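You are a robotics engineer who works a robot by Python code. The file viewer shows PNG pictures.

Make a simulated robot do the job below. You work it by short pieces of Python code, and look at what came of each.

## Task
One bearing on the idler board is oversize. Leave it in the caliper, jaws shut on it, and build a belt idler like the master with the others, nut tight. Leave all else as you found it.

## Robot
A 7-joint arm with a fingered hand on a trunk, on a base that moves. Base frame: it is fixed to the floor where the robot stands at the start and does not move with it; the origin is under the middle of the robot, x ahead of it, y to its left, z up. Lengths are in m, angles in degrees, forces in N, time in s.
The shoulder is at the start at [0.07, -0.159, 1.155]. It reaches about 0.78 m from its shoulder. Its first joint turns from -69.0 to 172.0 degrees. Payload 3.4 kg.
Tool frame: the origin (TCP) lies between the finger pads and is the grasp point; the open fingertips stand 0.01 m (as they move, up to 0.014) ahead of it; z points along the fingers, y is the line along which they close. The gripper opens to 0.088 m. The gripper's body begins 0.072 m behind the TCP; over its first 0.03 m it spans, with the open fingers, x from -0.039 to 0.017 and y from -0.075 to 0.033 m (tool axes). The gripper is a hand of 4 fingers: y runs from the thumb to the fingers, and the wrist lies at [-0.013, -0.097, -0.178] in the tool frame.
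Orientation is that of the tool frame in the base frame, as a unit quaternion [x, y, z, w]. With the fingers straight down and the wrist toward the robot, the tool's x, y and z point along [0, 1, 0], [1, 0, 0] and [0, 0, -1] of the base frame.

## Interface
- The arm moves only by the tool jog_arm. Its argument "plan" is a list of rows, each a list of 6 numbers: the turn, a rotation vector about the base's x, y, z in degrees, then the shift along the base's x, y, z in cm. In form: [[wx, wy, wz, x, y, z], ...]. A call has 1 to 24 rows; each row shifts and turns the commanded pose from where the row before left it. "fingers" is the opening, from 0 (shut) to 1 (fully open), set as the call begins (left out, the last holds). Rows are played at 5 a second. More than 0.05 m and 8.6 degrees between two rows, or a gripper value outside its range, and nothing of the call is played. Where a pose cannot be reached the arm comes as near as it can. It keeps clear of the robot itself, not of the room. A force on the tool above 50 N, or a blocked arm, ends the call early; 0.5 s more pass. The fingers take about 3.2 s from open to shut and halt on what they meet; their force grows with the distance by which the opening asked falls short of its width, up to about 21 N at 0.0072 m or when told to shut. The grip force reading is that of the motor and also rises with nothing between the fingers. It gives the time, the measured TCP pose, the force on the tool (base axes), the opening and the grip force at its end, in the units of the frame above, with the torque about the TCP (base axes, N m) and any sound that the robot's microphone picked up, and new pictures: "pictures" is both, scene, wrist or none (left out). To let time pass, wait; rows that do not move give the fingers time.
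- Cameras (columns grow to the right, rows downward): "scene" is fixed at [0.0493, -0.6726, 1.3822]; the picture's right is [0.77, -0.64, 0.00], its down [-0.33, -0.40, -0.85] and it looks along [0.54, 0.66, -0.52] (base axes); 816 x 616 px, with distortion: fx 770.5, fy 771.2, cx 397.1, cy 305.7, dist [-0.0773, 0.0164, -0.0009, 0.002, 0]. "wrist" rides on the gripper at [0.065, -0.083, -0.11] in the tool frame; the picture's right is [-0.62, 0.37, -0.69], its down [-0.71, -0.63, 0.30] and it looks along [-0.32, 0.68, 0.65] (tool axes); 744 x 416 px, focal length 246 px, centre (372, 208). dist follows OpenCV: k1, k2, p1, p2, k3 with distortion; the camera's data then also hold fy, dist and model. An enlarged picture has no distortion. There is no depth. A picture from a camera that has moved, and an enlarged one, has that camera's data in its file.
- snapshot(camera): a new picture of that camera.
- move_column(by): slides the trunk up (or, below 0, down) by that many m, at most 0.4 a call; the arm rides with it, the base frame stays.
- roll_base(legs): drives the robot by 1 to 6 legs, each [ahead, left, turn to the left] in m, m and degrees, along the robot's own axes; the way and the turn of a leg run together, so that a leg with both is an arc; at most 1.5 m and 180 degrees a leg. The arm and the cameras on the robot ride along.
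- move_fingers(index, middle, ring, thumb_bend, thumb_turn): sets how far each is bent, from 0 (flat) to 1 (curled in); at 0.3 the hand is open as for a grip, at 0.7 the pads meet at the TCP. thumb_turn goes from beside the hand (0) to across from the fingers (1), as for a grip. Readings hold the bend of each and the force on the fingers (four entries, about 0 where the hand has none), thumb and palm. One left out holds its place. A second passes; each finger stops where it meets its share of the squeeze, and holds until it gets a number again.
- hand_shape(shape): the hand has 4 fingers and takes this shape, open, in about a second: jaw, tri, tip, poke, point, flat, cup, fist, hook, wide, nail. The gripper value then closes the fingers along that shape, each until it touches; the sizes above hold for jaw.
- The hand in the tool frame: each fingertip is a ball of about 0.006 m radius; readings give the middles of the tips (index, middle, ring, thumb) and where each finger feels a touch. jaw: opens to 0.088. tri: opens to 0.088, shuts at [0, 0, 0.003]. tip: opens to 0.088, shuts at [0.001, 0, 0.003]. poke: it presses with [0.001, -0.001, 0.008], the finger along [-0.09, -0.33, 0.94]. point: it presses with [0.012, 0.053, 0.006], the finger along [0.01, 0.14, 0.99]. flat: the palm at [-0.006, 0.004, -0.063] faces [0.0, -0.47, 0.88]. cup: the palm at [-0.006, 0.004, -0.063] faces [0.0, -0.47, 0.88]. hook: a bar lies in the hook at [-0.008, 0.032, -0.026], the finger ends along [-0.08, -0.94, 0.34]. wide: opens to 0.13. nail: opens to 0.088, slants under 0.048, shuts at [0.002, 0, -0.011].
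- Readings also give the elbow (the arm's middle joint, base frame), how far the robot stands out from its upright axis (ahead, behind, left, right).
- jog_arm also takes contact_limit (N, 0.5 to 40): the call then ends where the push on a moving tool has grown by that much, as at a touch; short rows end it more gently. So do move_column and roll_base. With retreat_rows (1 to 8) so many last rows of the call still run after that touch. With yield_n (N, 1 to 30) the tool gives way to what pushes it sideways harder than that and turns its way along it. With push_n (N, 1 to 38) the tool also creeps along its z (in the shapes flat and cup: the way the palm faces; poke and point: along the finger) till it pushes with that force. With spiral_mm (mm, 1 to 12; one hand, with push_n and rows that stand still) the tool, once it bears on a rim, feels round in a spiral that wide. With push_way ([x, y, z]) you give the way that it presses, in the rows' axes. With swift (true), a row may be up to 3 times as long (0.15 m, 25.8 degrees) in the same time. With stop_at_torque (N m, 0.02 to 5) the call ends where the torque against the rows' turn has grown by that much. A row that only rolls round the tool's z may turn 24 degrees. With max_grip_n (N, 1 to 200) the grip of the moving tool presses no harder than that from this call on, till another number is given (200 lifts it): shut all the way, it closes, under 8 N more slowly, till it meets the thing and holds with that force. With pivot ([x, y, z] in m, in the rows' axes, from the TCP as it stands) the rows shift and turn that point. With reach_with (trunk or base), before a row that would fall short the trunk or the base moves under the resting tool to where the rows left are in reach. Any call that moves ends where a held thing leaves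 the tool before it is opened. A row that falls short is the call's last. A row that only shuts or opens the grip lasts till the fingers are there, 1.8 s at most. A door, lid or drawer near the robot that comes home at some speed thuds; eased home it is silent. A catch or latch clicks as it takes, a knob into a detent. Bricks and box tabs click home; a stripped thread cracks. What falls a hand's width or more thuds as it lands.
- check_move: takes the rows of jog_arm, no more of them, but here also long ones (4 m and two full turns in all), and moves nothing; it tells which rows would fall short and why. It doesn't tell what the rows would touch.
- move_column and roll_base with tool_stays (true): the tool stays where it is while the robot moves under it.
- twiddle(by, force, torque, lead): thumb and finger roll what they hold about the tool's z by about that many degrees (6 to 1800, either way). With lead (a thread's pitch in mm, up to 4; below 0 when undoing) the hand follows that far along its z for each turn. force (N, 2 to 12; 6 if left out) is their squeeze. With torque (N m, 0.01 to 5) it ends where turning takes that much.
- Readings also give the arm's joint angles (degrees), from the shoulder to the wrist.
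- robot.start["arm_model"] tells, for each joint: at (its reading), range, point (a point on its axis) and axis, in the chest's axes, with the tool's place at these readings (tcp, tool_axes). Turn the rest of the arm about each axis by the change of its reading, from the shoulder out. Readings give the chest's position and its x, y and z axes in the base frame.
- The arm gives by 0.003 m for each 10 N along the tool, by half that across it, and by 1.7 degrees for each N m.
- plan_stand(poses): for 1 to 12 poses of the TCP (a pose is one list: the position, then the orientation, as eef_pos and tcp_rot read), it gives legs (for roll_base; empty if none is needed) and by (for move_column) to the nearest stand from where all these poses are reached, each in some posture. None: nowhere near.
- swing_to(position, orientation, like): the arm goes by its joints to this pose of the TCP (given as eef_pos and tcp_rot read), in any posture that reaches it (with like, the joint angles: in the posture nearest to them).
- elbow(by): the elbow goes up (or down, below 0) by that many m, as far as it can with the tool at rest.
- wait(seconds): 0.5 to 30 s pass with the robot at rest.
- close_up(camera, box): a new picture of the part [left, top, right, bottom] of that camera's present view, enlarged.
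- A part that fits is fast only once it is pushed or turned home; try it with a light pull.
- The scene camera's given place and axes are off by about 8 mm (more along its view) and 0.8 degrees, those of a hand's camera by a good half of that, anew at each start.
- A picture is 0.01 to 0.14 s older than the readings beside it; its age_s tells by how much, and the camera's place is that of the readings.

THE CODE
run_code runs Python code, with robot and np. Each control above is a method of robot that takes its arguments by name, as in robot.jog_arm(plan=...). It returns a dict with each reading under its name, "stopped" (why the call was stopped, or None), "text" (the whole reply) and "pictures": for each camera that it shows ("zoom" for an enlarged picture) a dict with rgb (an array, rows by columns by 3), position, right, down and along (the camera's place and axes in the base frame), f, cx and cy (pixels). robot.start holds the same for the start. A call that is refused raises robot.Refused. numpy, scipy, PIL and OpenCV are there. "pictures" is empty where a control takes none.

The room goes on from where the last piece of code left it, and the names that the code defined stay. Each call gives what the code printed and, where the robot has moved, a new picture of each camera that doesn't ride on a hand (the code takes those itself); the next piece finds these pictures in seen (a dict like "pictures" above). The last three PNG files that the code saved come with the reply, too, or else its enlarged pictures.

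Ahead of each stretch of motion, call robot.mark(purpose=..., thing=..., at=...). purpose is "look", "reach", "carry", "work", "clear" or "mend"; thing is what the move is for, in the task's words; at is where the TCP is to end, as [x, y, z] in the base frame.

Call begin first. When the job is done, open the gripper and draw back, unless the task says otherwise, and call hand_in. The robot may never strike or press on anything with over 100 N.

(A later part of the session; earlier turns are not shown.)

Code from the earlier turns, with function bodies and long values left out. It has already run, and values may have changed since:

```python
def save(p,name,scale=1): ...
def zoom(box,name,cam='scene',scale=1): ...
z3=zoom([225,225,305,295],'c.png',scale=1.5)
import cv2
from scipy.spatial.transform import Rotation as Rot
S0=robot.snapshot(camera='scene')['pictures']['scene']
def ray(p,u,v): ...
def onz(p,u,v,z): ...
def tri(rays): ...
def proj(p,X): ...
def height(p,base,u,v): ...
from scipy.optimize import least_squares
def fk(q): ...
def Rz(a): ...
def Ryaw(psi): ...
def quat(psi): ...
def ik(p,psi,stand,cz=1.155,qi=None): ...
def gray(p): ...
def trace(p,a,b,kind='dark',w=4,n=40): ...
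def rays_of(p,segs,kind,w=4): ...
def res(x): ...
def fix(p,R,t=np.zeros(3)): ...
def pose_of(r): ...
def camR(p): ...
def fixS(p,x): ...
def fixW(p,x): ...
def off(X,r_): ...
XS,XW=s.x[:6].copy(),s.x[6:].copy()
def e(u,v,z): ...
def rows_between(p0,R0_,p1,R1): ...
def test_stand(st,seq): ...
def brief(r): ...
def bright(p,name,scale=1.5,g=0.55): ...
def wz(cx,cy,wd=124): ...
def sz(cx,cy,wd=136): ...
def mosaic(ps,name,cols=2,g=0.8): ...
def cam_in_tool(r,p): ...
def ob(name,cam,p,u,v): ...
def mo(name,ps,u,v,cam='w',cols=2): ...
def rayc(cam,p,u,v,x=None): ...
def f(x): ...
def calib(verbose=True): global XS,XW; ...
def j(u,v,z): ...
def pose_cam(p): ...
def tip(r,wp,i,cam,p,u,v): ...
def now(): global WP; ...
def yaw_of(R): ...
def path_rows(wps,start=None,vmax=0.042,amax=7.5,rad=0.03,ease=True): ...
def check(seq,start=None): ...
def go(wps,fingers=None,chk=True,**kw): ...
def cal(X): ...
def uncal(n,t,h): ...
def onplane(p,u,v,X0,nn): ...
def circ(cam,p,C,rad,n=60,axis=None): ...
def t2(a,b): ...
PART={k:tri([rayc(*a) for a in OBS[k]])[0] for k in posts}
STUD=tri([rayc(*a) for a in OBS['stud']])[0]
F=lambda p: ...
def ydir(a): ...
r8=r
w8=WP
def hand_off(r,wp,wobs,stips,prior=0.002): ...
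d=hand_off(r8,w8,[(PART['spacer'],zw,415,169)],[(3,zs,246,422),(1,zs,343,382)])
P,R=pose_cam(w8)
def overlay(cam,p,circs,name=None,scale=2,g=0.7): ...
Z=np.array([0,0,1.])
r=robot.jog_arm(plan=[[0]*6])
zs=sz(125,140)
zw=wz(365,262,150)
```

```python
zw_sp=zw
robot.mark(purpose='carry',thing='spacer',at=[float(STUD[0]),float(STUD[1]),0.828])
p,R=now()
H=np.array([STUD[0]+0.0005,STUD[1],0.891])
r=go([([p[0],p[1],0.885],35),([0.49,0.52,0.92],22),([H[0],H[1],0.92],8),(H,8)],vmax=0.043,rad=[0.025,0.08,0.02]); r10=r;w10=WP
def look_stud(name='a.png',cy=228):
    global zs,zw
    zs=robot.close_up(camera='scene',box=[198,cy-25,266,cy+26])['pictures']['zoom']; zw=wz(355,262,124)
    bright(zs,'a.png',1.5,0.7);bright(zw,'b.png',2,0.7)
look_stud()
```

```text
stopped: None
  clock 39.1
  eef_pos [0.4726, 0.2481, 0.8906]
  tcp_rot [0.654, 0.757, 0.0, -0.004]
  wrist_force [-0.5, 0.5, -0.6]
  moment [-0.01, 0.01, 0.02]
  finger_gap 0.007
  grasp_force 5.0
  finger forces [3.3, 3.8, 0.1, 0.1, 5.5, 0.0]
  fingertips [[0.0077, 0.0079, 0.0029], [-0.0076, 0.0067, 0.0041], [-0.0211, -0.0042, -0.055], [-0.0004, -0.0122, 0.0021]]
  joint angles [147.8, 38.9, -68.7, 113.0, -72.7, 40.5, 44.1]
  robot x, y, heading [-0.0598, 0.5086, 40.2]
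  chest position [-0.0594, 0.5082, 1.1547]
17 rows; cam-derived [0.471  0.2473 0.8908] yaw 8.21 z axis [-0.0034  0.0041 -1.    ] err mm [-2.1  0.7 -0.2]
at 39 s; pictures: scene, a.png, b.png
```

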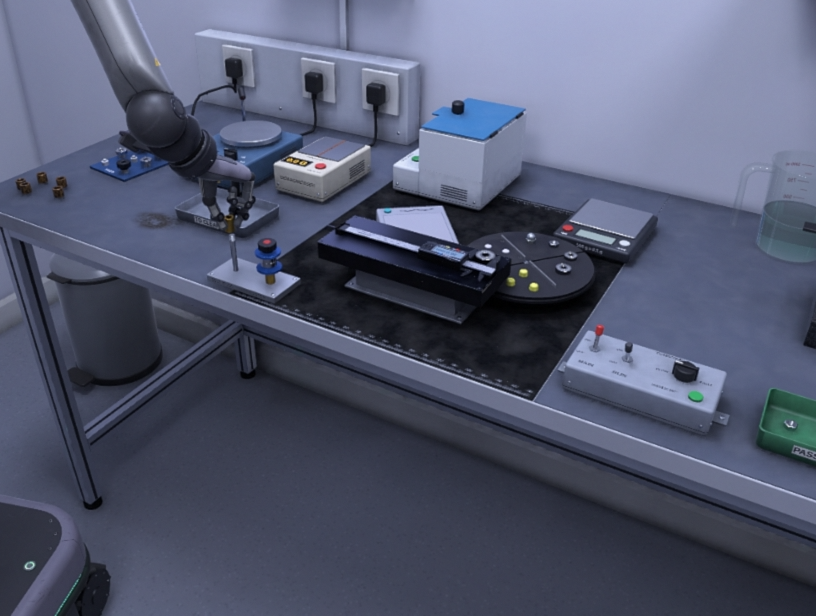

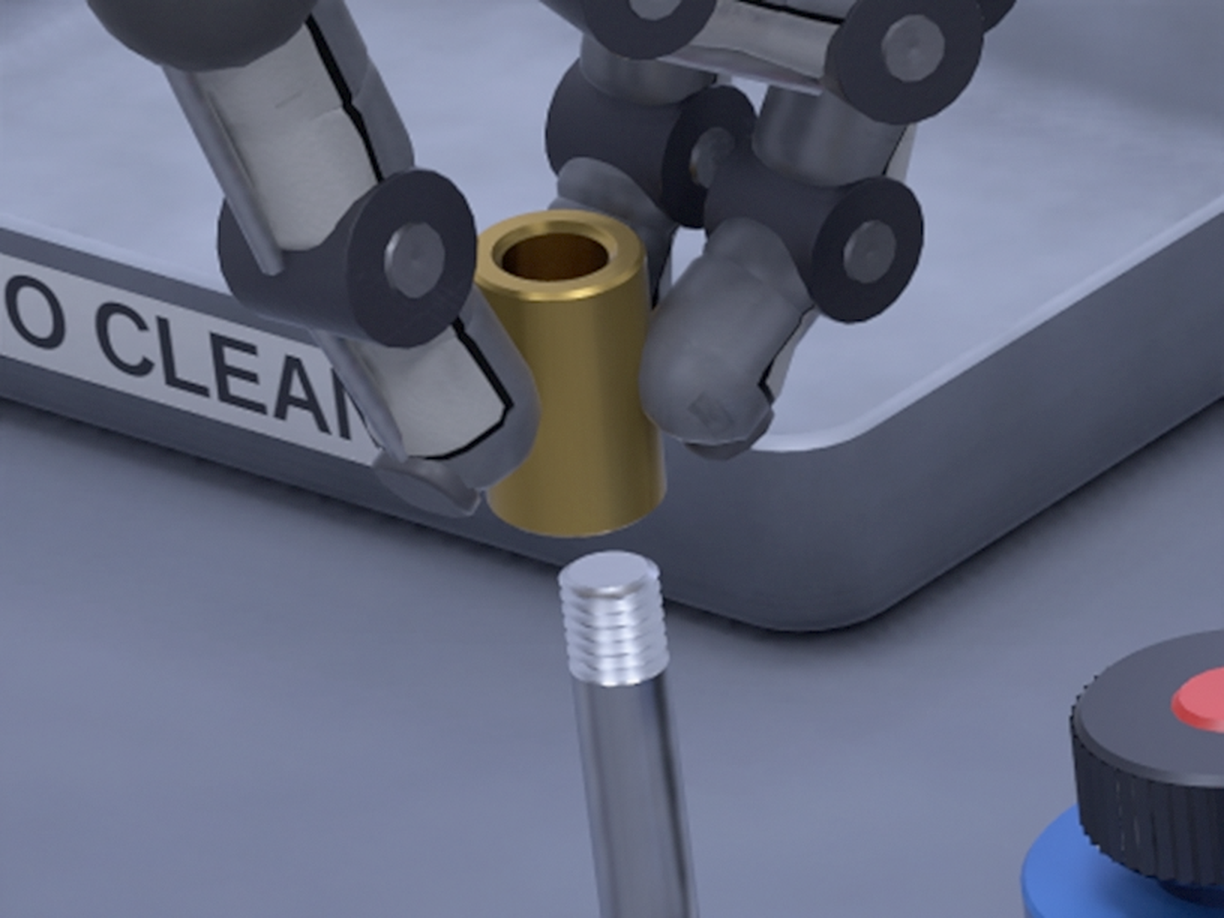

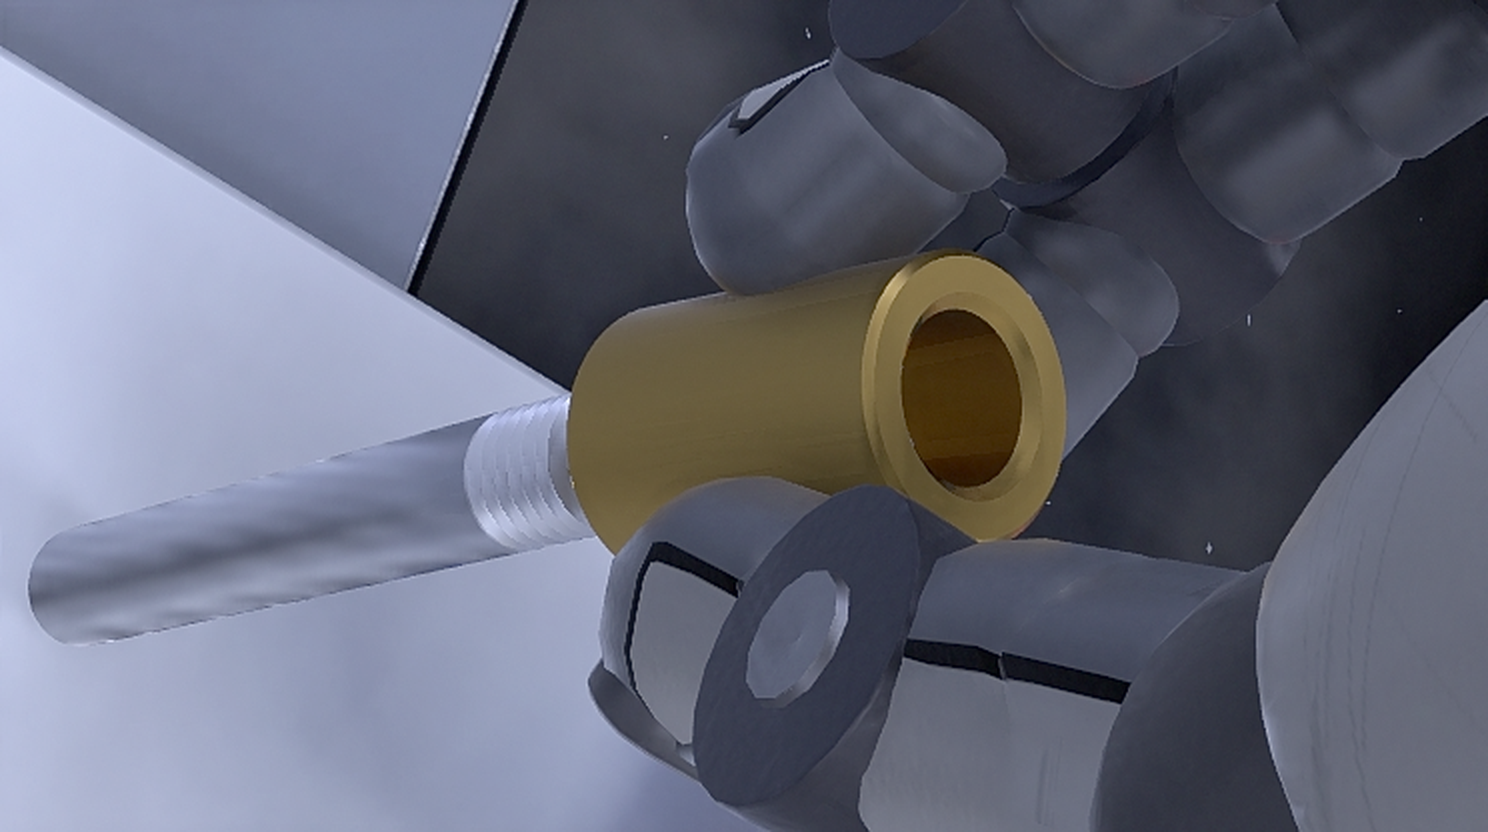

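```python
def feat_res(o,d,C,ax,ft):
    kind=ft[0]
    if kind=='side':
        m=np.cross(d,ax);m/=np.linalg.norm(m);return [abs((C-o)@m)-ft[1]/1000]
    Cc=C+ax*ft[1]/1000
    if kind=='c': return list(off(Cc,(o,d)))
    X=o+d*((Cc-o)@ax)/(d@ax);v=X-Cc;rr=np.linalg.norm(v);tg=np.cross(ax,v/rr);m=np.cross(tg,d);m/=np.linalg.norm(m)
    return [(rr-ft[2]/1000)*abs(m@v/rr)]
STUDs=onz(fixS(z3,XS),174/1.5,128.5/1.5,STUD[2]);print(STUDs)
def fit_part(stud_w,part_w,part_s,C0,tilt_sd=5):
    pw=fixW(zw,XW);ps=fixS(zs,XS)
    def g(x):
        q=fix(pw,Rot.from_rotvec(x[3:6]).as_matrix(),x[:3]);C=x[6:9];ax=np.array([x[9],x[10],1.]);ax/=np.linalg.norm(ax)
        o=[]
        for ft,u,v in stud_w: o+=feat_res(*ray(q,u/2,v/2),STUDs,Z,ft)
        for ft,u,v in part_w: o+=feat_res(*ray(q,u/2,v/2),C,ax,ft)
        for ft,u,v in part_s: o+=feat_res(*ray(ps,u/1.5,v/1.5),C,ax,ft)
        return np.r_[np.array(o)/0.00012,x[:3]/0.0015,x[3:6]/0.004,x[9:11]/np.radians(tilt_sd)]
    s=least_squares(g,np.r_[np.zeros(6),C0,0,0],x_scale=0.001);x=s.x;ax=np.array([x[9],x[10],1.]);ax/=np.linalg.norm(ax)
    print('res',s.fun.round(1));print('cam off',(x[:3]*1000).round(1),np.degrees(x[3:6]).round(2));print('top rel stud mm',((x[6:9]-STUDs)*1000).round(2),'tilt deg (top toward x,y)',np.degrees(x[9:11]).round(2))
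    return x[6:9],ax
sd=('side',4.0)
C,ax=fit_part([(sd,100,520),(sd,460,422),(sd,100,643),(sd,490,557),(('e',-58,4),28,588),(('e',-8.2,4),464,470),(('e',-0.7,4),549,452)],
 [(('c',-0.8),961.5,398.5),(('e',-0.5,7),862,385),(('e',-0.5,7),1067,410),(('side',7),650,306),(('side',7),880,263),(('e',-21.5,7),568,440),(('e',-21.5,7),590,347),(('e',-21.5,7),600,537)],
 [(('c',0),555.5,252),(('e',-21.5,7),580,535),(('side',7),665,478),(('e',-21.5,7),490,503),(('side',7),647,270)],STUDs+0.028*Z)
print('bottom rel stud',(C-0.022*ax-STUDs)*1000)
```

```text
[0.4722 0.2466 0.8704]
res [-1.1 -0.7 -0.6 -1.7  0.6  0.2 -1.4  0.2 -0.3  0.3  0.1  0.7 -0.4 -0.4
  0.1  0.8  0.1 -0.6  0.2 -0.2  0.1 -0.6 -1.1 -0.4  0.1 -0.6 -0.  -0.5
 -0.5 -0.1 -0.1 -0.8]
cam off [ 0.1 -0.9 -0.1] [-0.12 -0.12 -0.03]
top rel stud mm [-1.56 -0.49 28.8 ] tilt deg (top toward x,y) [-0.28 -4.18]
bottom rel stud [-1.4585  1.1068  6.8627]
at 39 s; pictures: none, as the robot has not moved
```

```python
r=robot.jog_arm(plan=[[-2.1,0.1,0,0.073,-0.055,-0.22]]*2,pivot=[0,0,-0.0137]); brief(r); print(now())
look_stud()
```

```text
stopped: None
  clock 39.9
  eef_pos [0.4749, 0.2473, 0.8851]
  tcp_rot [0.653, 0.756, -0.027, 0.018]
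  wrist_force [0.5, -0.5, -0.9]
  moment [-0.01, 0.01, -0.05]
  finger_gap 0.007
  grasp_force 5.5
  finger forces [3.3, 3.8, 0.0, 0.0, 5.6, 0.0]
  fingertips [[0.0077, 0.0079, 0.0029], [-0.0073, 0.0076, 0.0027], [-0.0211, -0.0042, -0.055], [-0.0004, -0.0122, 0.0021]]
  joint angles [145.6, 37.4, -66.4, 114.2, -66.8, 38.0, 38.6]
  robot x, y, heading [-0.0598, 0.5086, 40.2]
  chest position [-0.0593, 0.5085, 1.1547]
(array([0.4733, 0.248 , 0.8863]), array([[-0.1423,  0.9898, -0.0078],
       [ 0.9878,  0.1415, -0.065 ],
       [-0.0633, -0.0169, -0.9979]]))
at 40 s; pictures: scene, a.png, b.png
```

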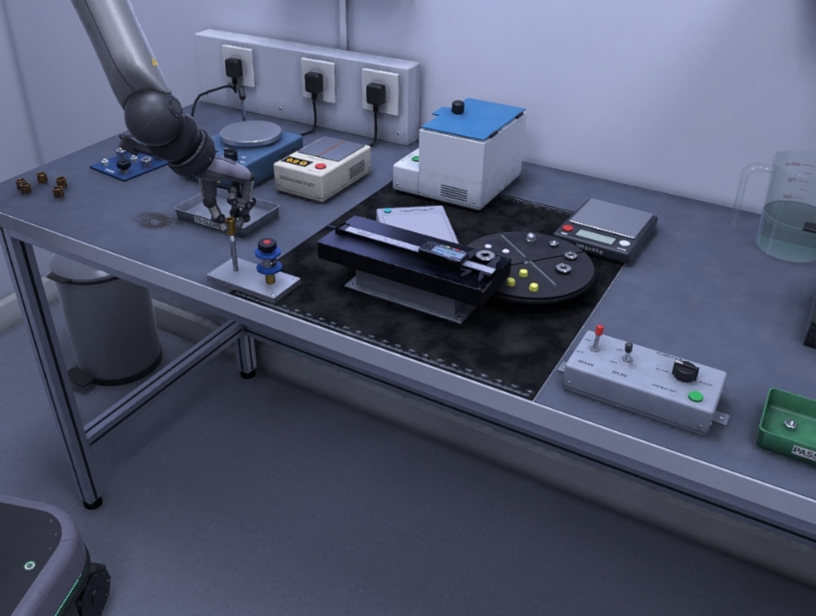

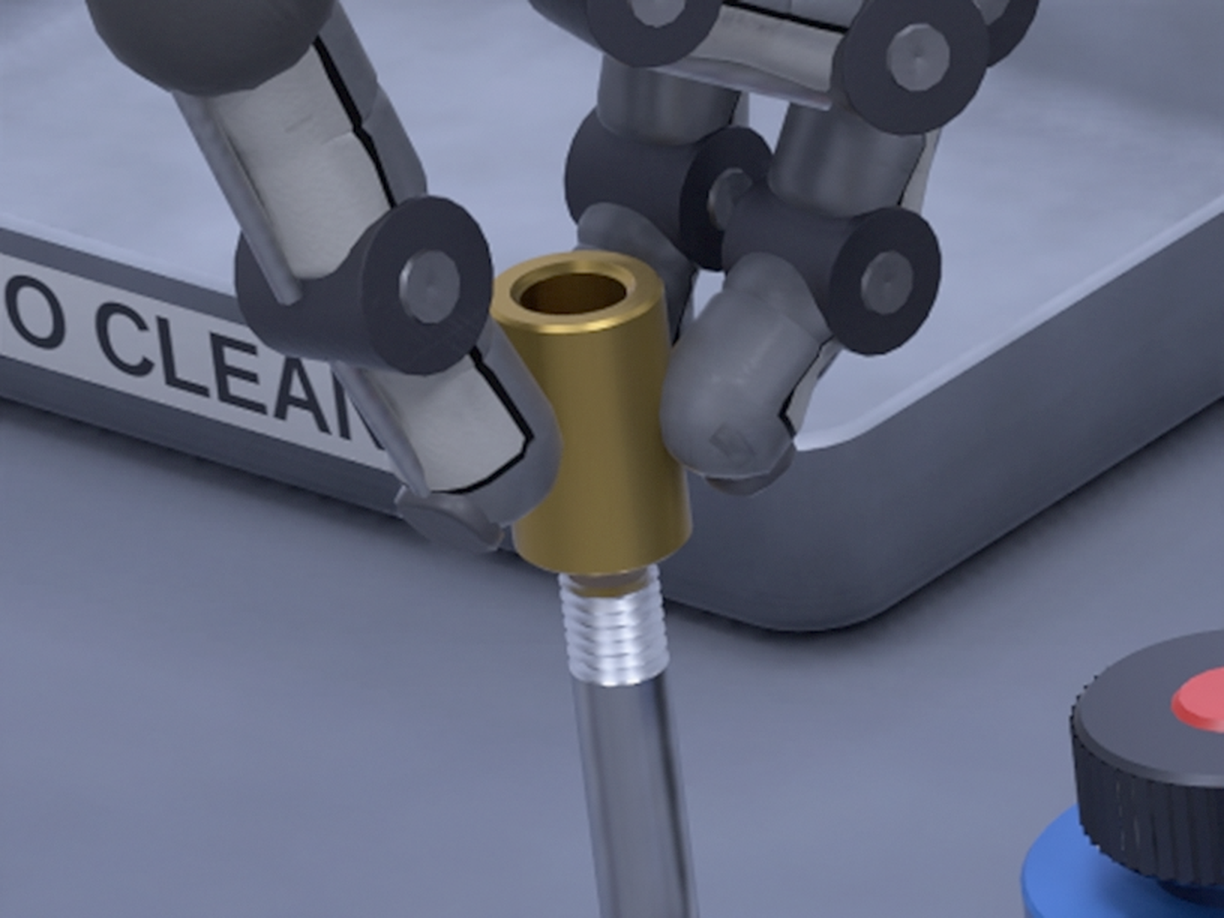

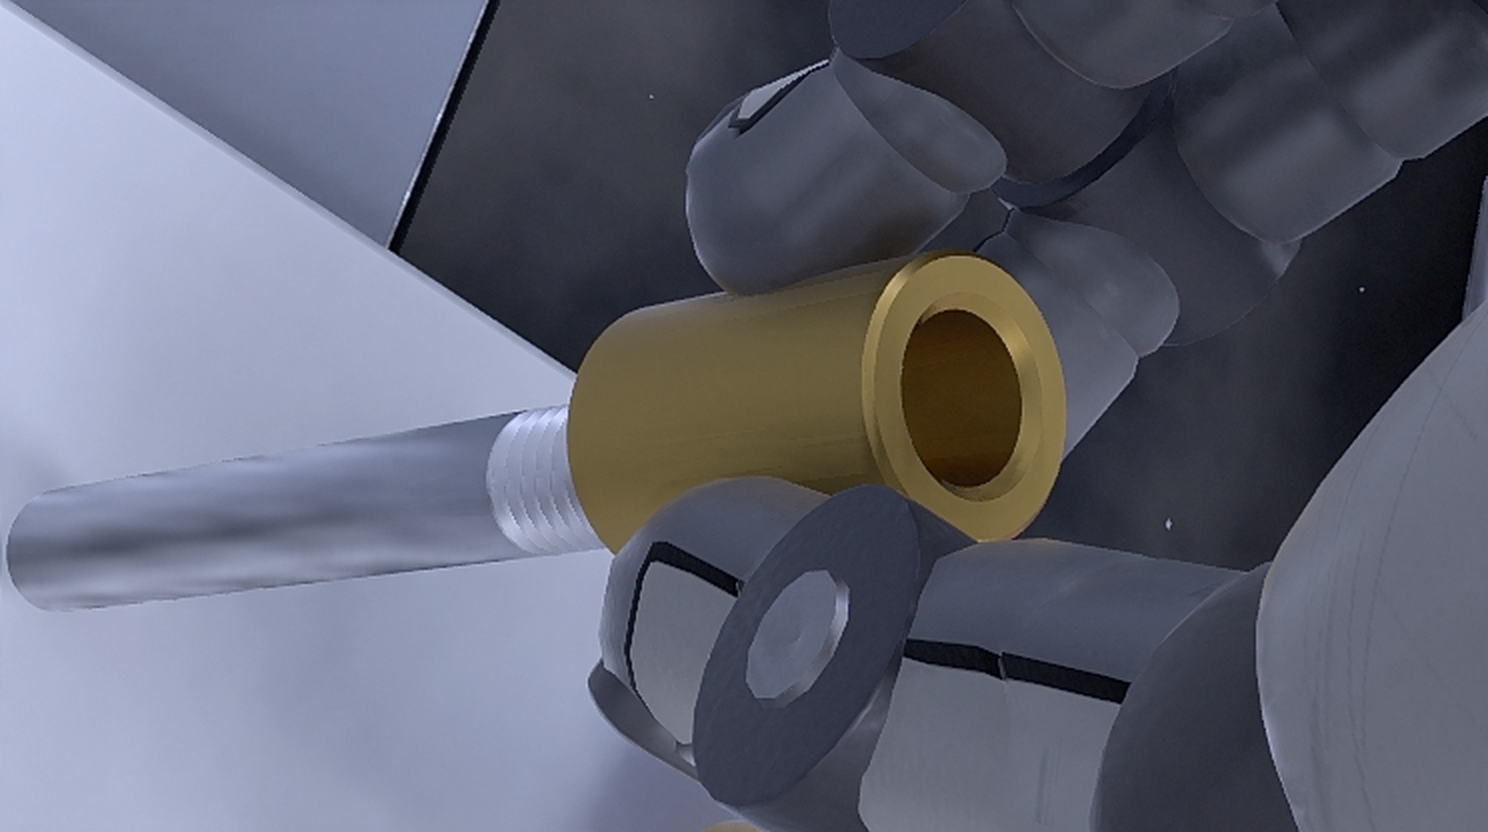

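```python
SPW=[(('c',-0.8),961.5,398.5),(('e',-0.5,7),862,385),(('e',-0.5,7),1067,410),(('side',7),650,306),(('side',7),880,263),(('e',-21.5,7),568,440),(('e',-21.5,7),590,347),(('e',-21.5,7),600,537)]
sd=('side',3.9)
C,ax=fit_part([(sd,80,486),(sd,490,416),(sd,80,609),(sd,510,559),(('e',-58,3.9),7,555),(('e',-8.2,3.9),487,472)],SPW,
 [(('c',0),573,290),(('e',-21.5,7),600,574),(('side',7),691,515),(('e',-21.5,7),514,543),(('side',7),667,305)],STUDs+0.025*Z)
print('bottom rel stud',(C-0.022*ax-STUDs)*1000)
```

```text
res [-0.6 -0.1 -0.3 -0.2  0.2  0.2  0.  -0.5  0.3 -0.1  0.5 -0.3 -0.3 -0.3
  0.6 -0.4  0.3 -0.   0.2  0.1 -0.3 -0.1  0.2 -0.1 -0.7 -0.2  0.1 -0.6
 -0.2 -0.  -0.1]
cam off [-0.1 -1.1 -0.2] [ 0.02 -0.14 -0.04]
top rel stud mm [ 0.34  1.   24.41] tilt deg (top toward x,y) [-0.11 -0.31]
bottom rel stud [0.3831 1.1159 2.407 ]
at 40 s; pictures: none, as the robot has not moved
```

```python
rows=[[0,0,0,-0.035,-0.10,-0.08]]+[[0,0,0,0,0,-0.2]]*4+[[0,0,0,0,0,-0.47]]*11
r=robot.jog_arm(plan=rows,contact_limit=3.5); print(r['text']); print(now())
look_stud(cy=252)
```

```text
clock: 43.6
eef_pos: [0.4731, 0.2473, 0.8252]
tcp_rot: [0.654, 0.755, -0.026, 0.021]
wrist_force: [0.1, -0.3, -1.0]
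moment: [-0.01, -0.04, -0.01]
finger_gap: 0.0076
grasp_force: 5.3
shape: tri
bend: [0.68, 0.69, 1.0, 0.64, 1.0]
finger forces: [2.7, 2.1, 0.0, 0.0, 5.2, 0.1]
fingertips: [[0.0077, 0.0079, 0.0029], [-0.0082, 0.0072, 0.0037], [-0.0211, -0.0042, -0.055], [-0.0004, -0.0122, 0.0021]]
touch: [[0.0051, 0.0058, 0.0029], [-0.0039, 0.0044, 0.003], -, [-0.0004, -0.0068, 0.0023]]
joint angles: [137.7, 46.8, -58.3, 109.4, -56.2, 39.1, 27.5]
elbow: [0.3375, 0.3466, 1.2745]
joints allow a turn about the tool's z of: [230.0, -310.0]
trunk travel left (down, up): [-0.778, 0.062]
robot x, y, heading: [-0.0598, 0.5086, 40.2]
stands out: [0.277, 0.248, 0.255, 0.589]
chest position: [-0.0594, 0.5081, 1.1547]
chest axes: [[0.7643, 0.6448, 0.0001], [-0.6448, 0.7643, 0.002], [0.0012, -0.0016, 1.0]]
(array([0.4735, 0.2473, 0.8265]), array([[-0.141 ,  0.99  , -0.0015],
       [ 0.9876,  0.1406, -0.0695],
       [-0.0686, -0.0113, -0.9976]]))
at 44 s; pictures: scene, a.png, b.png
```

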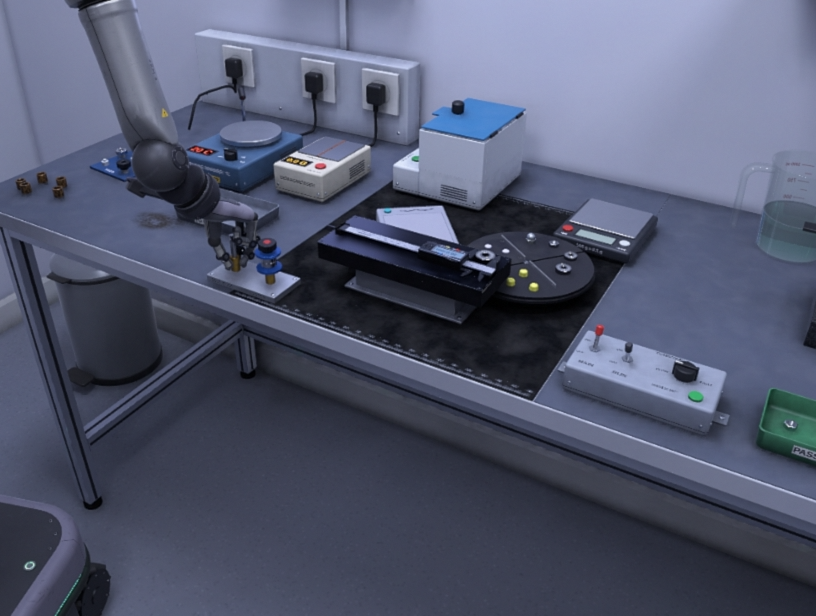

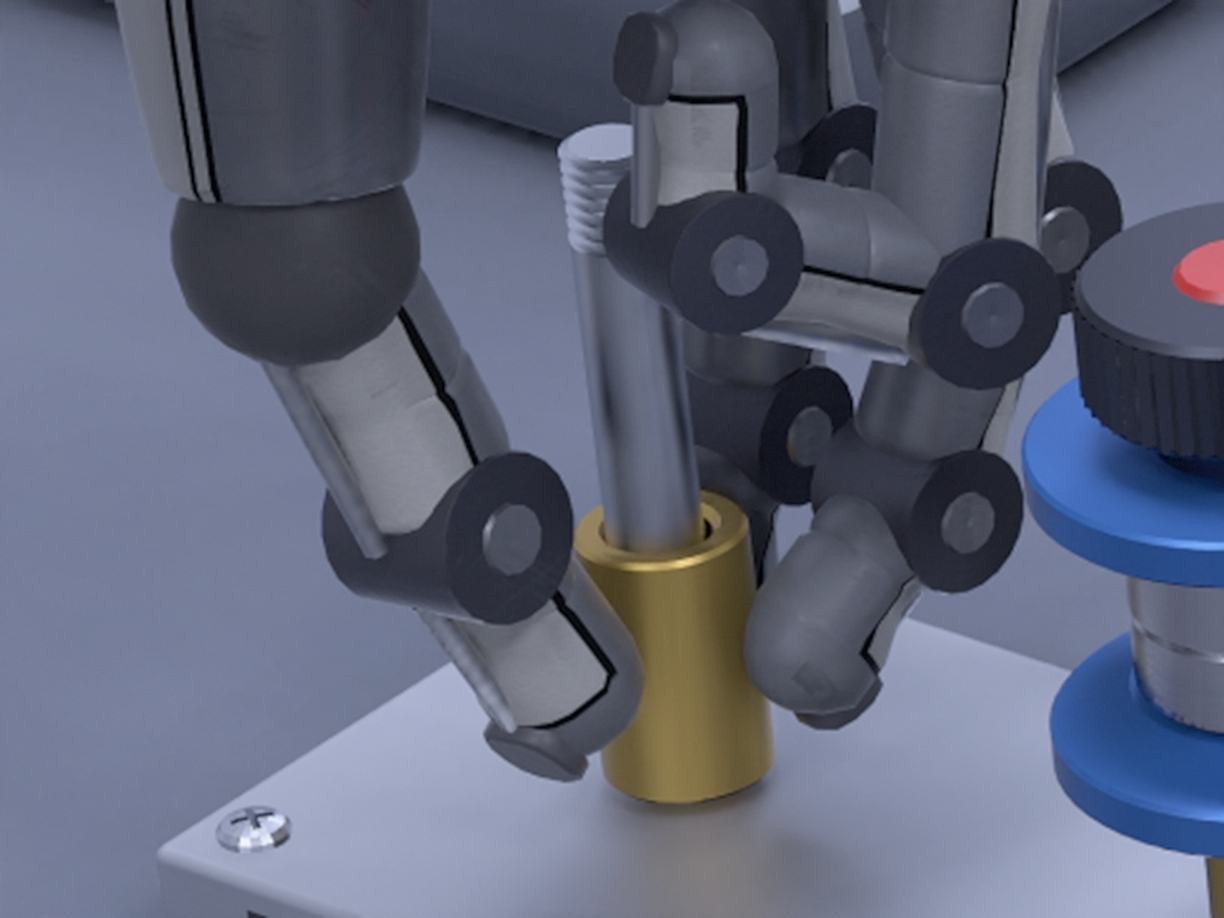

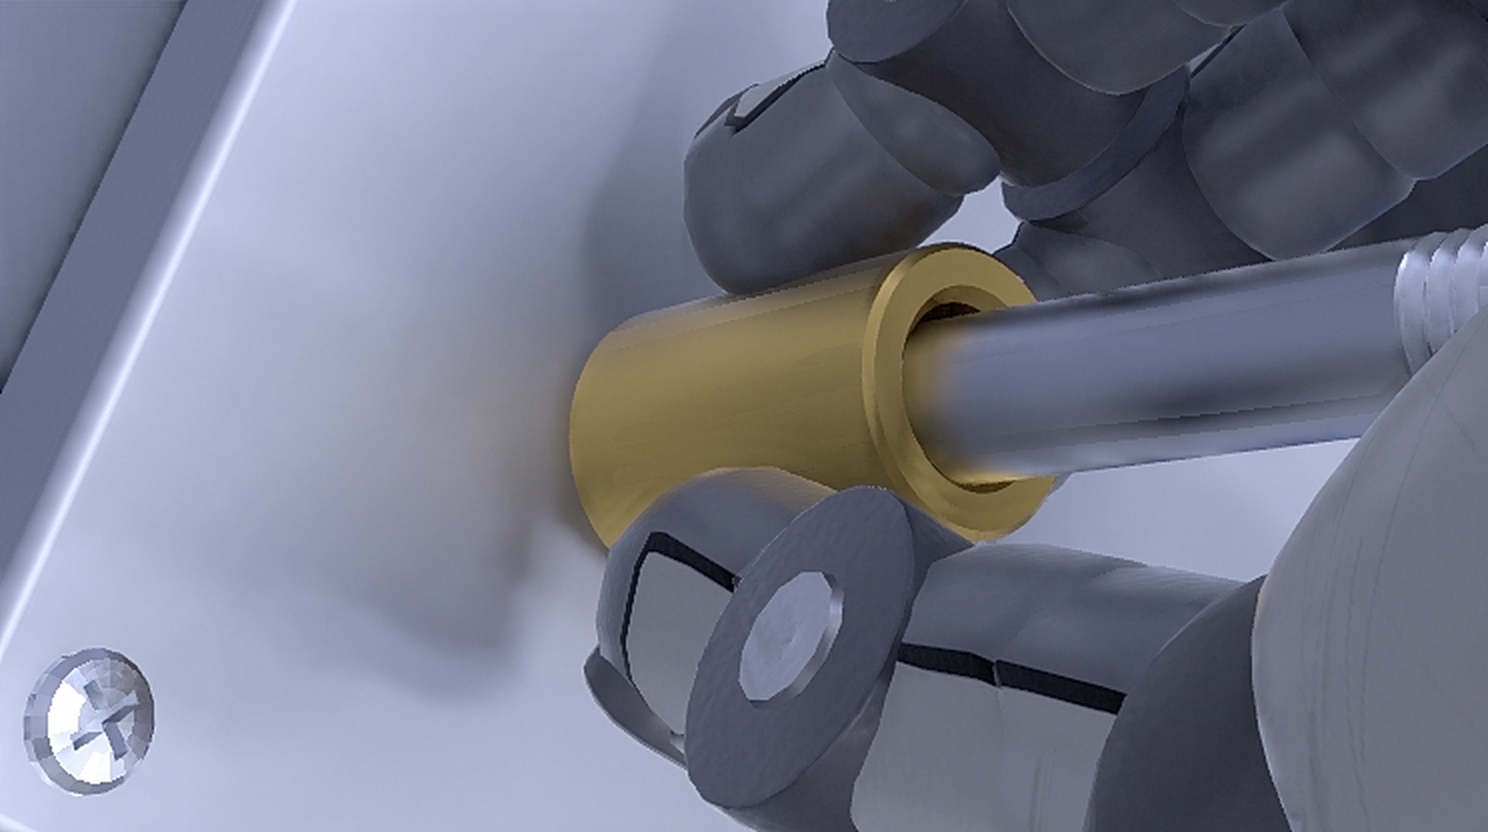

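```python
def now2(r):
    p1,R1=now();p2,R2=pose_of(r)
    return (p1+p2+[0,0,0.001])/2,Rot.from_matrix([R1,R2]).mean().as_matrix()
def go2(rprev,wps,fingers=None,lead=0,**pk):
    rows=[[0]*6]*lead+path_rows(wps,start=now2(rprev),**pk)
    assert len(rows)<=24,len(rows)
    t=robot.check_move(plan=rows)['text']
    if not t.startswith('every'): print(t); raise RuntimeError('reach')
    r=robot.jog_arm(plan=rows,**({} if fingers is None else {'fingers':fingers})); brief(r)
    p,R=now2(r); print(len(rows),'rows;',p,'yaw',round(yaw_of(R),2),'z axis',R[:,2],'err mm',((p-np.array(wps[-1][0]))*1000).round(1))
    if 'sound' in r['text']: print(r['text'])
    return r
def look_board(k):
    global zs,zw
    u,v=proj(fixS(S0,XS),PART[k])
    zs=robot.close_up(camera='scene',box=[u-34,v-30,u+34,v+21])['pictures']['zoom']; zw=wz(365,258,170)
    bright(zs,'a.png',1.5,0.7);bright(zw,'b.png',2,0.7)
p,R=now2(r)
robot.mark(purpose='clear',thing='spacer',at=[float(p[0]),float(p[1]),0.90])
r=robot.jog_arm(plan=[[0]*6],fingers=0.27); print(r['finger_gap'],r['finger forces'])
G=PART['f1']+[0.0005,0.0012,0]; G[2]=0.8208
robot.mark(purpose='reach',thing='lower flange',at=G.tolist())
r=go2(r,[([p[0],p[1],0.915],8),([0.505,0.55,0.915],24),([G[0],G[1],0.872],38),(G,38)],fingers=0.55,vmax=0.045,rad=[0.022,0.08,0.022]); r11=r;w11=WP
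look_board('f1'); print(proj(fixW(zw,XW),PART['f1'])*2)
```

```text
0.022 [0.0, 0.1, 0.1, 0.0, 0.0, 0.0]
stopped: None
  clock 49.5
  eef_pos [0.5583, 0.7866, 0.8206]
  tcp_rot [0.438, 0.899, -0.001, 0.0]
  wrist_force [0.4, -1.5, -0.4]
  moment [0.0, 0.01, -0.04]
  finger_gap 0.0472
  grasp_force 0.1
  finger forces [0.0, 0.0, 0.0, 0.0, 0.0, 0.1]
  fingertips [[0.0078, 0.03, 0.0034], [-0.0075, 0.0302, 0.004], [-0.0209, -0.0058, -0.0467], [0.0007, -0.031, 0.0028]]
  joint angles [106.4, 8.3, 4.6, 66.9, -47.7, -3.7, 39.9]
  robot x, y, heading [-0.0598, 0.5086, 40.2]
  chest position [-0.0583, 0.5105, 1.1556]
18 rows; [0.5585 0.7864 0.8219] yaw 37.99 z axis [ 0.0007 -0.002  -1.    ] err mm [ 0.8 -0.1  1.1]
[738.0886 465.7624]
at 50 s; pictures: scene, a.png, b.png
```

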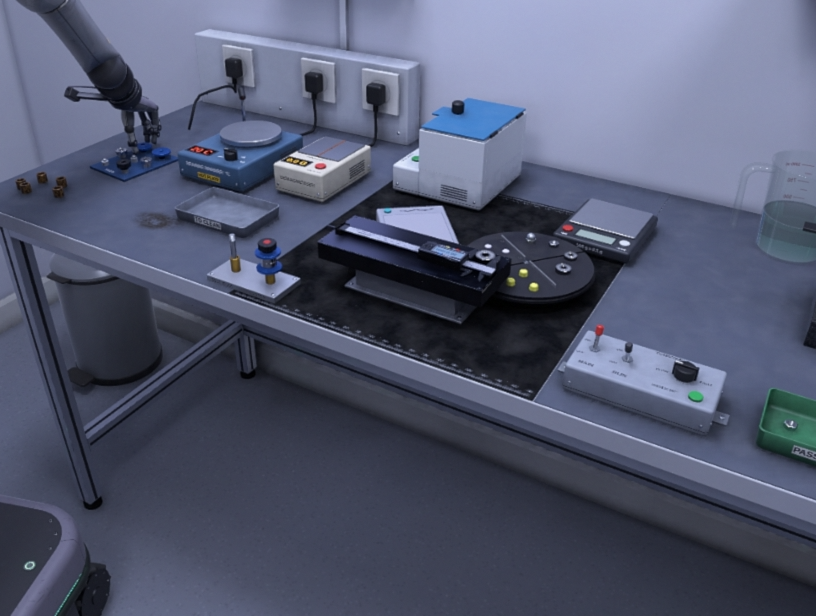

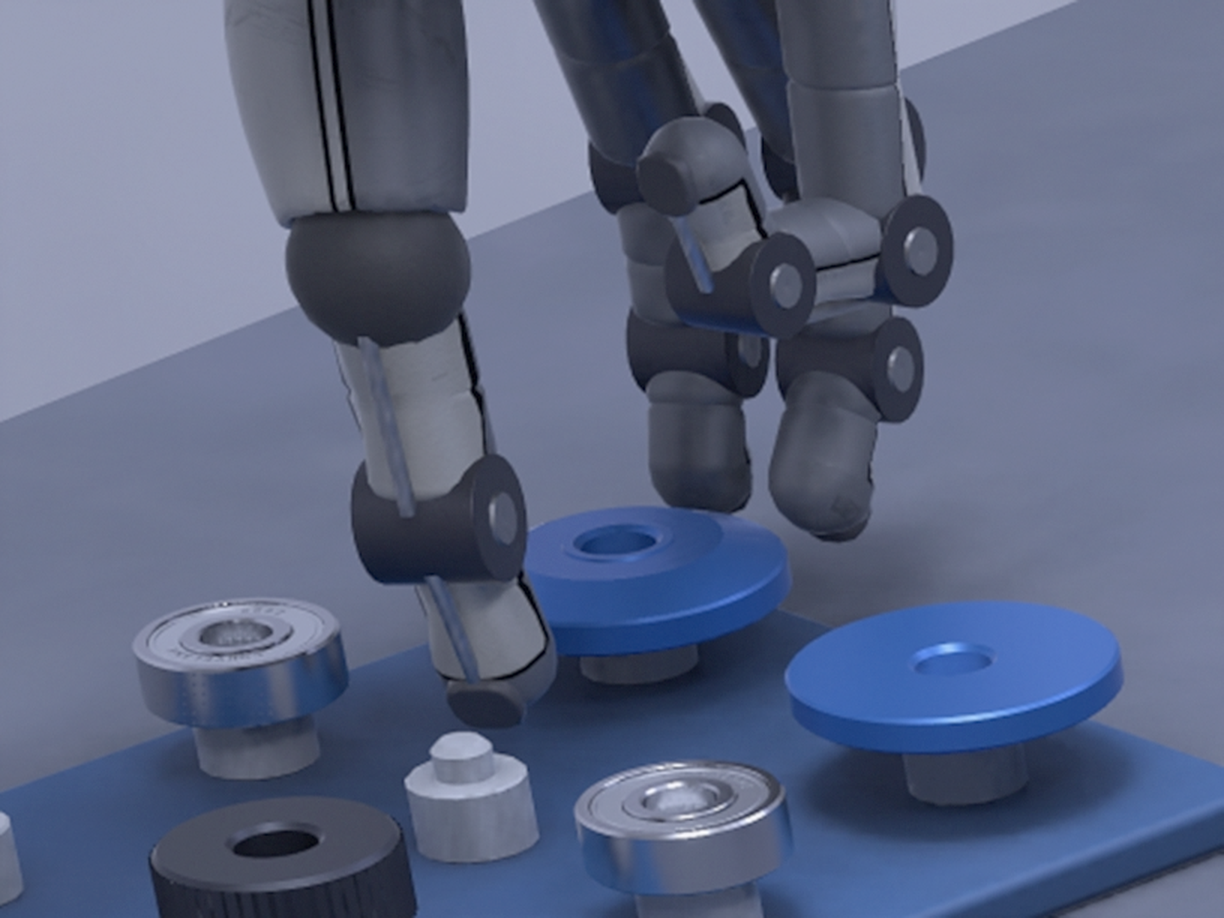

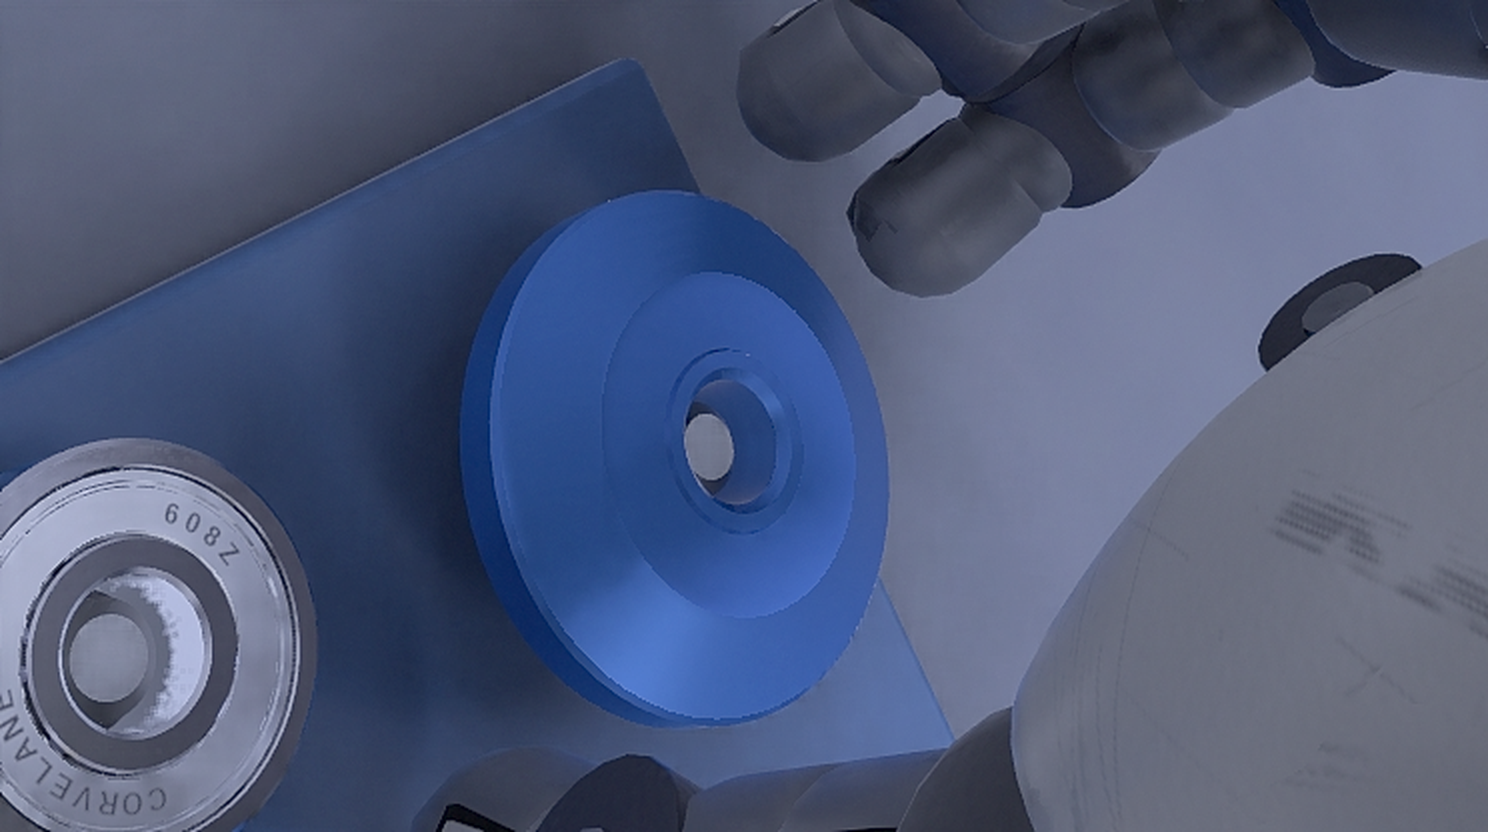

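```python
d=hand_off(r11,w11,[(PART['f1'],zw,737/2,440/2),(PART['b1'],zw,137/2,652/2)],[(3,zs,496/1.5,660/1.5),(1,zs,821/1.5,484/1.5),(0,zs,700/1.5,466/1.5),(2,zs,694/1.5,168/1.5)])
P,R=pose_cam(w11);print('f1 top in tool',R.T@(PART['f1']-d-P)*1000,'base',(PART['f1']-d-P)*1000)
X=PART['f1']
o1=overlay('w',zw,[(X-d,0.006),(X-d-0.0005*Z,0.0115),(X-d-0.0035*Z,0.018),(X-d-0.007*Z,0.018)],'a.png')
o2=overlay('s',zs,[(X,0.006),(X-0.0035*Z,0.018),(X-0.007*Z,0.018),(PART['f2'],0.018),(PART['f2']-0.0035*Z,0.018)],'b.png',scale=1.5)
```

```text
offset mm [-1.03 -1.58  0.88] res [-0.5 -0.8  0.4 -0.5 -0.1 -0.5 -0.5 -0.  -0.3 -2.   0.6 -0.1  0.1 -0.2
 -0.4 -0.3 -0.2 -0.7 -0.1 -0.2 -0.7]
f1 top in tool [0.8916 0.0282 0.2094] base [-0.5252  0.7201 -0.2122]
at 50 s; pictures: a.png, b.png
```

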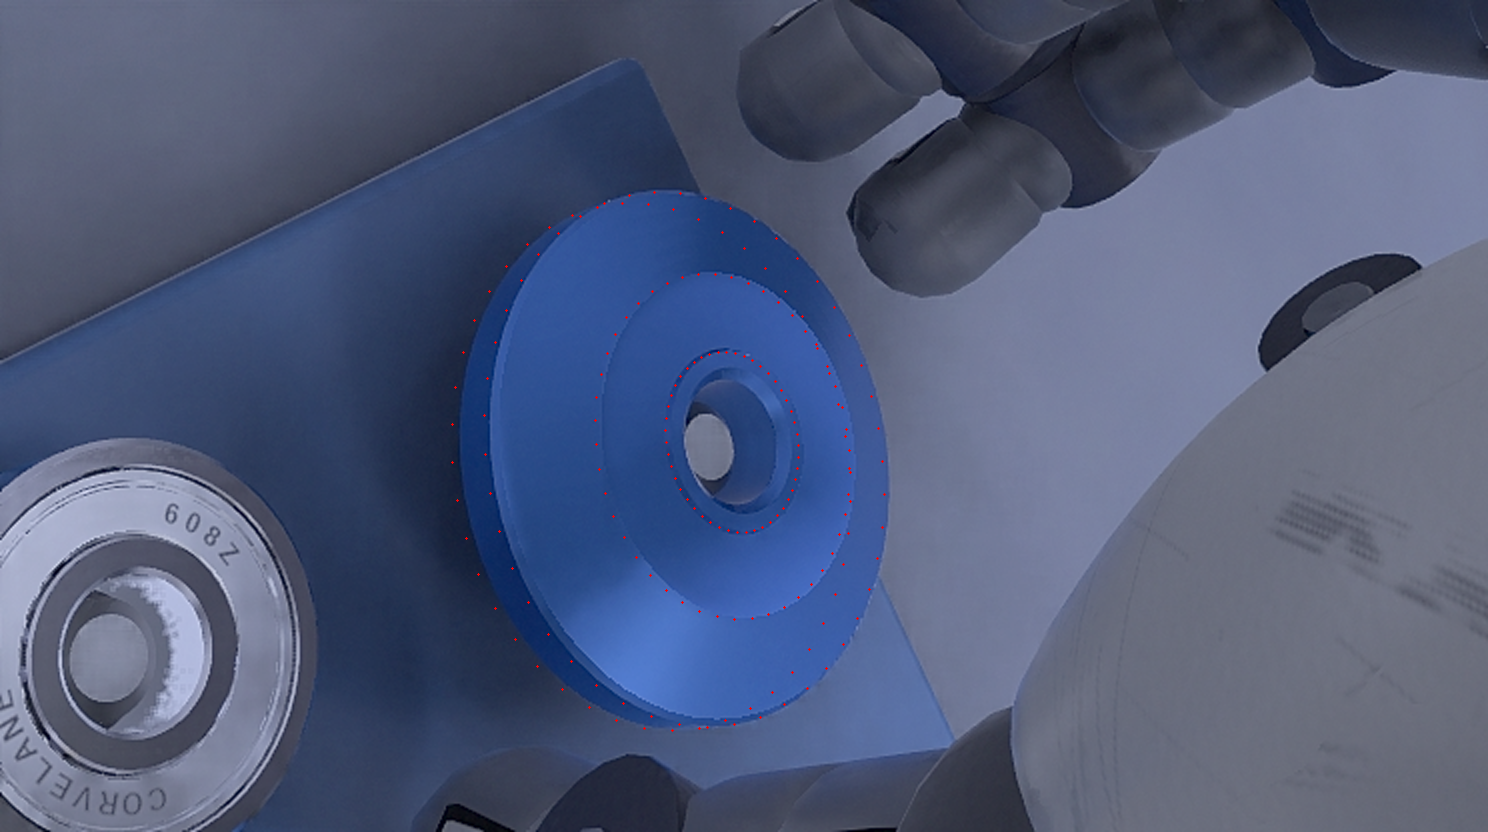

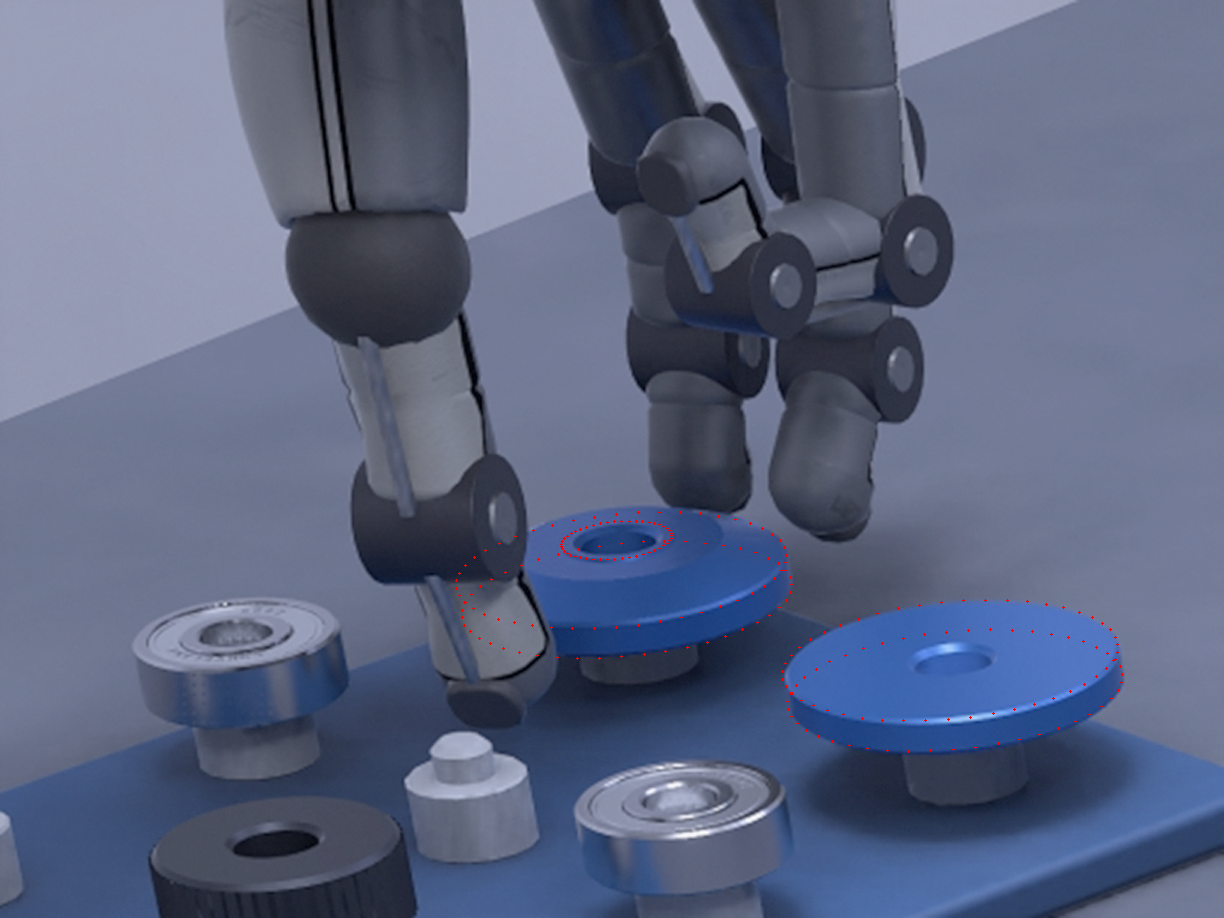

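```python
r=robot.jog_arm(plan=[[0,0,0,-0.04,0.05,-0.22]]+[[0]*6]*3,fingers=0,max_grip_n=8); print(r['text']); r12=r
print(now()); w12=WP
look_board('f1')
```

```text
clock: 50.9
eef_pos: [0.559, 0.7848, 0.8181]
tcp_rot: [0.438, 0.899, -0.001, 0.0]
wrist_force: [0.1, 0.7, 0.2]
mean force: [0.58, 0.23, 0.24]
moment: [0.03, 0.03, -0.01]
finger_gap: 0.0287
grasp_force: 6.1
shape: tri
bend: [0.57, 0.58, 0.97, 0.56, 1.0]
finger forces: [2.5, 3.1, 0.0, 0.0, 4.9, 0.0]
fingertips: [[0.0068, 0.0193, 0.0028], [-0.0081, 0.0194, 0.0041], [-0.0208, -0.0062, -0.049], [-0.0005, -0.0232, 0.0026]]
touch: [[0.006, 0.017, 0.003], [-0.007, 0.015, 0.0047], -, [-0.0005, -0.0192, 0.0029]]
joint angles: [106.1, 8.2, 4.5, 66.8, -47.6, -3.6, 40.0]
elbow: [0.3287, 0.5809, 1.2043]
joints allow a turn about the tool's z of: [70.0, -10.0]
trunk travel left (down, up): [-0.778, 0.062]
robot x, y, heading: [-0.0598, 0.5086, 40.2]
stands out: [0.701, 0.248, 0.255, 0.254]
chest position: [-0.0582, 0.5106, 1.1556]
chest axes: [[0.7643, 0.6448, -0.0011], [-0.6448, 0.7643, 0.001], [0.0015, 0.0, 1.0]]
(array([0.5588, 0.7854, 0.8204]), array([[-0.6154,  0.7882,  0.0009],
       [ 0.7882,  0.6154, -0.0012],
       [-0.0015, -0.    , -1.    ]]))
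at 51 s; pictures: scene, a.png, b.png
```

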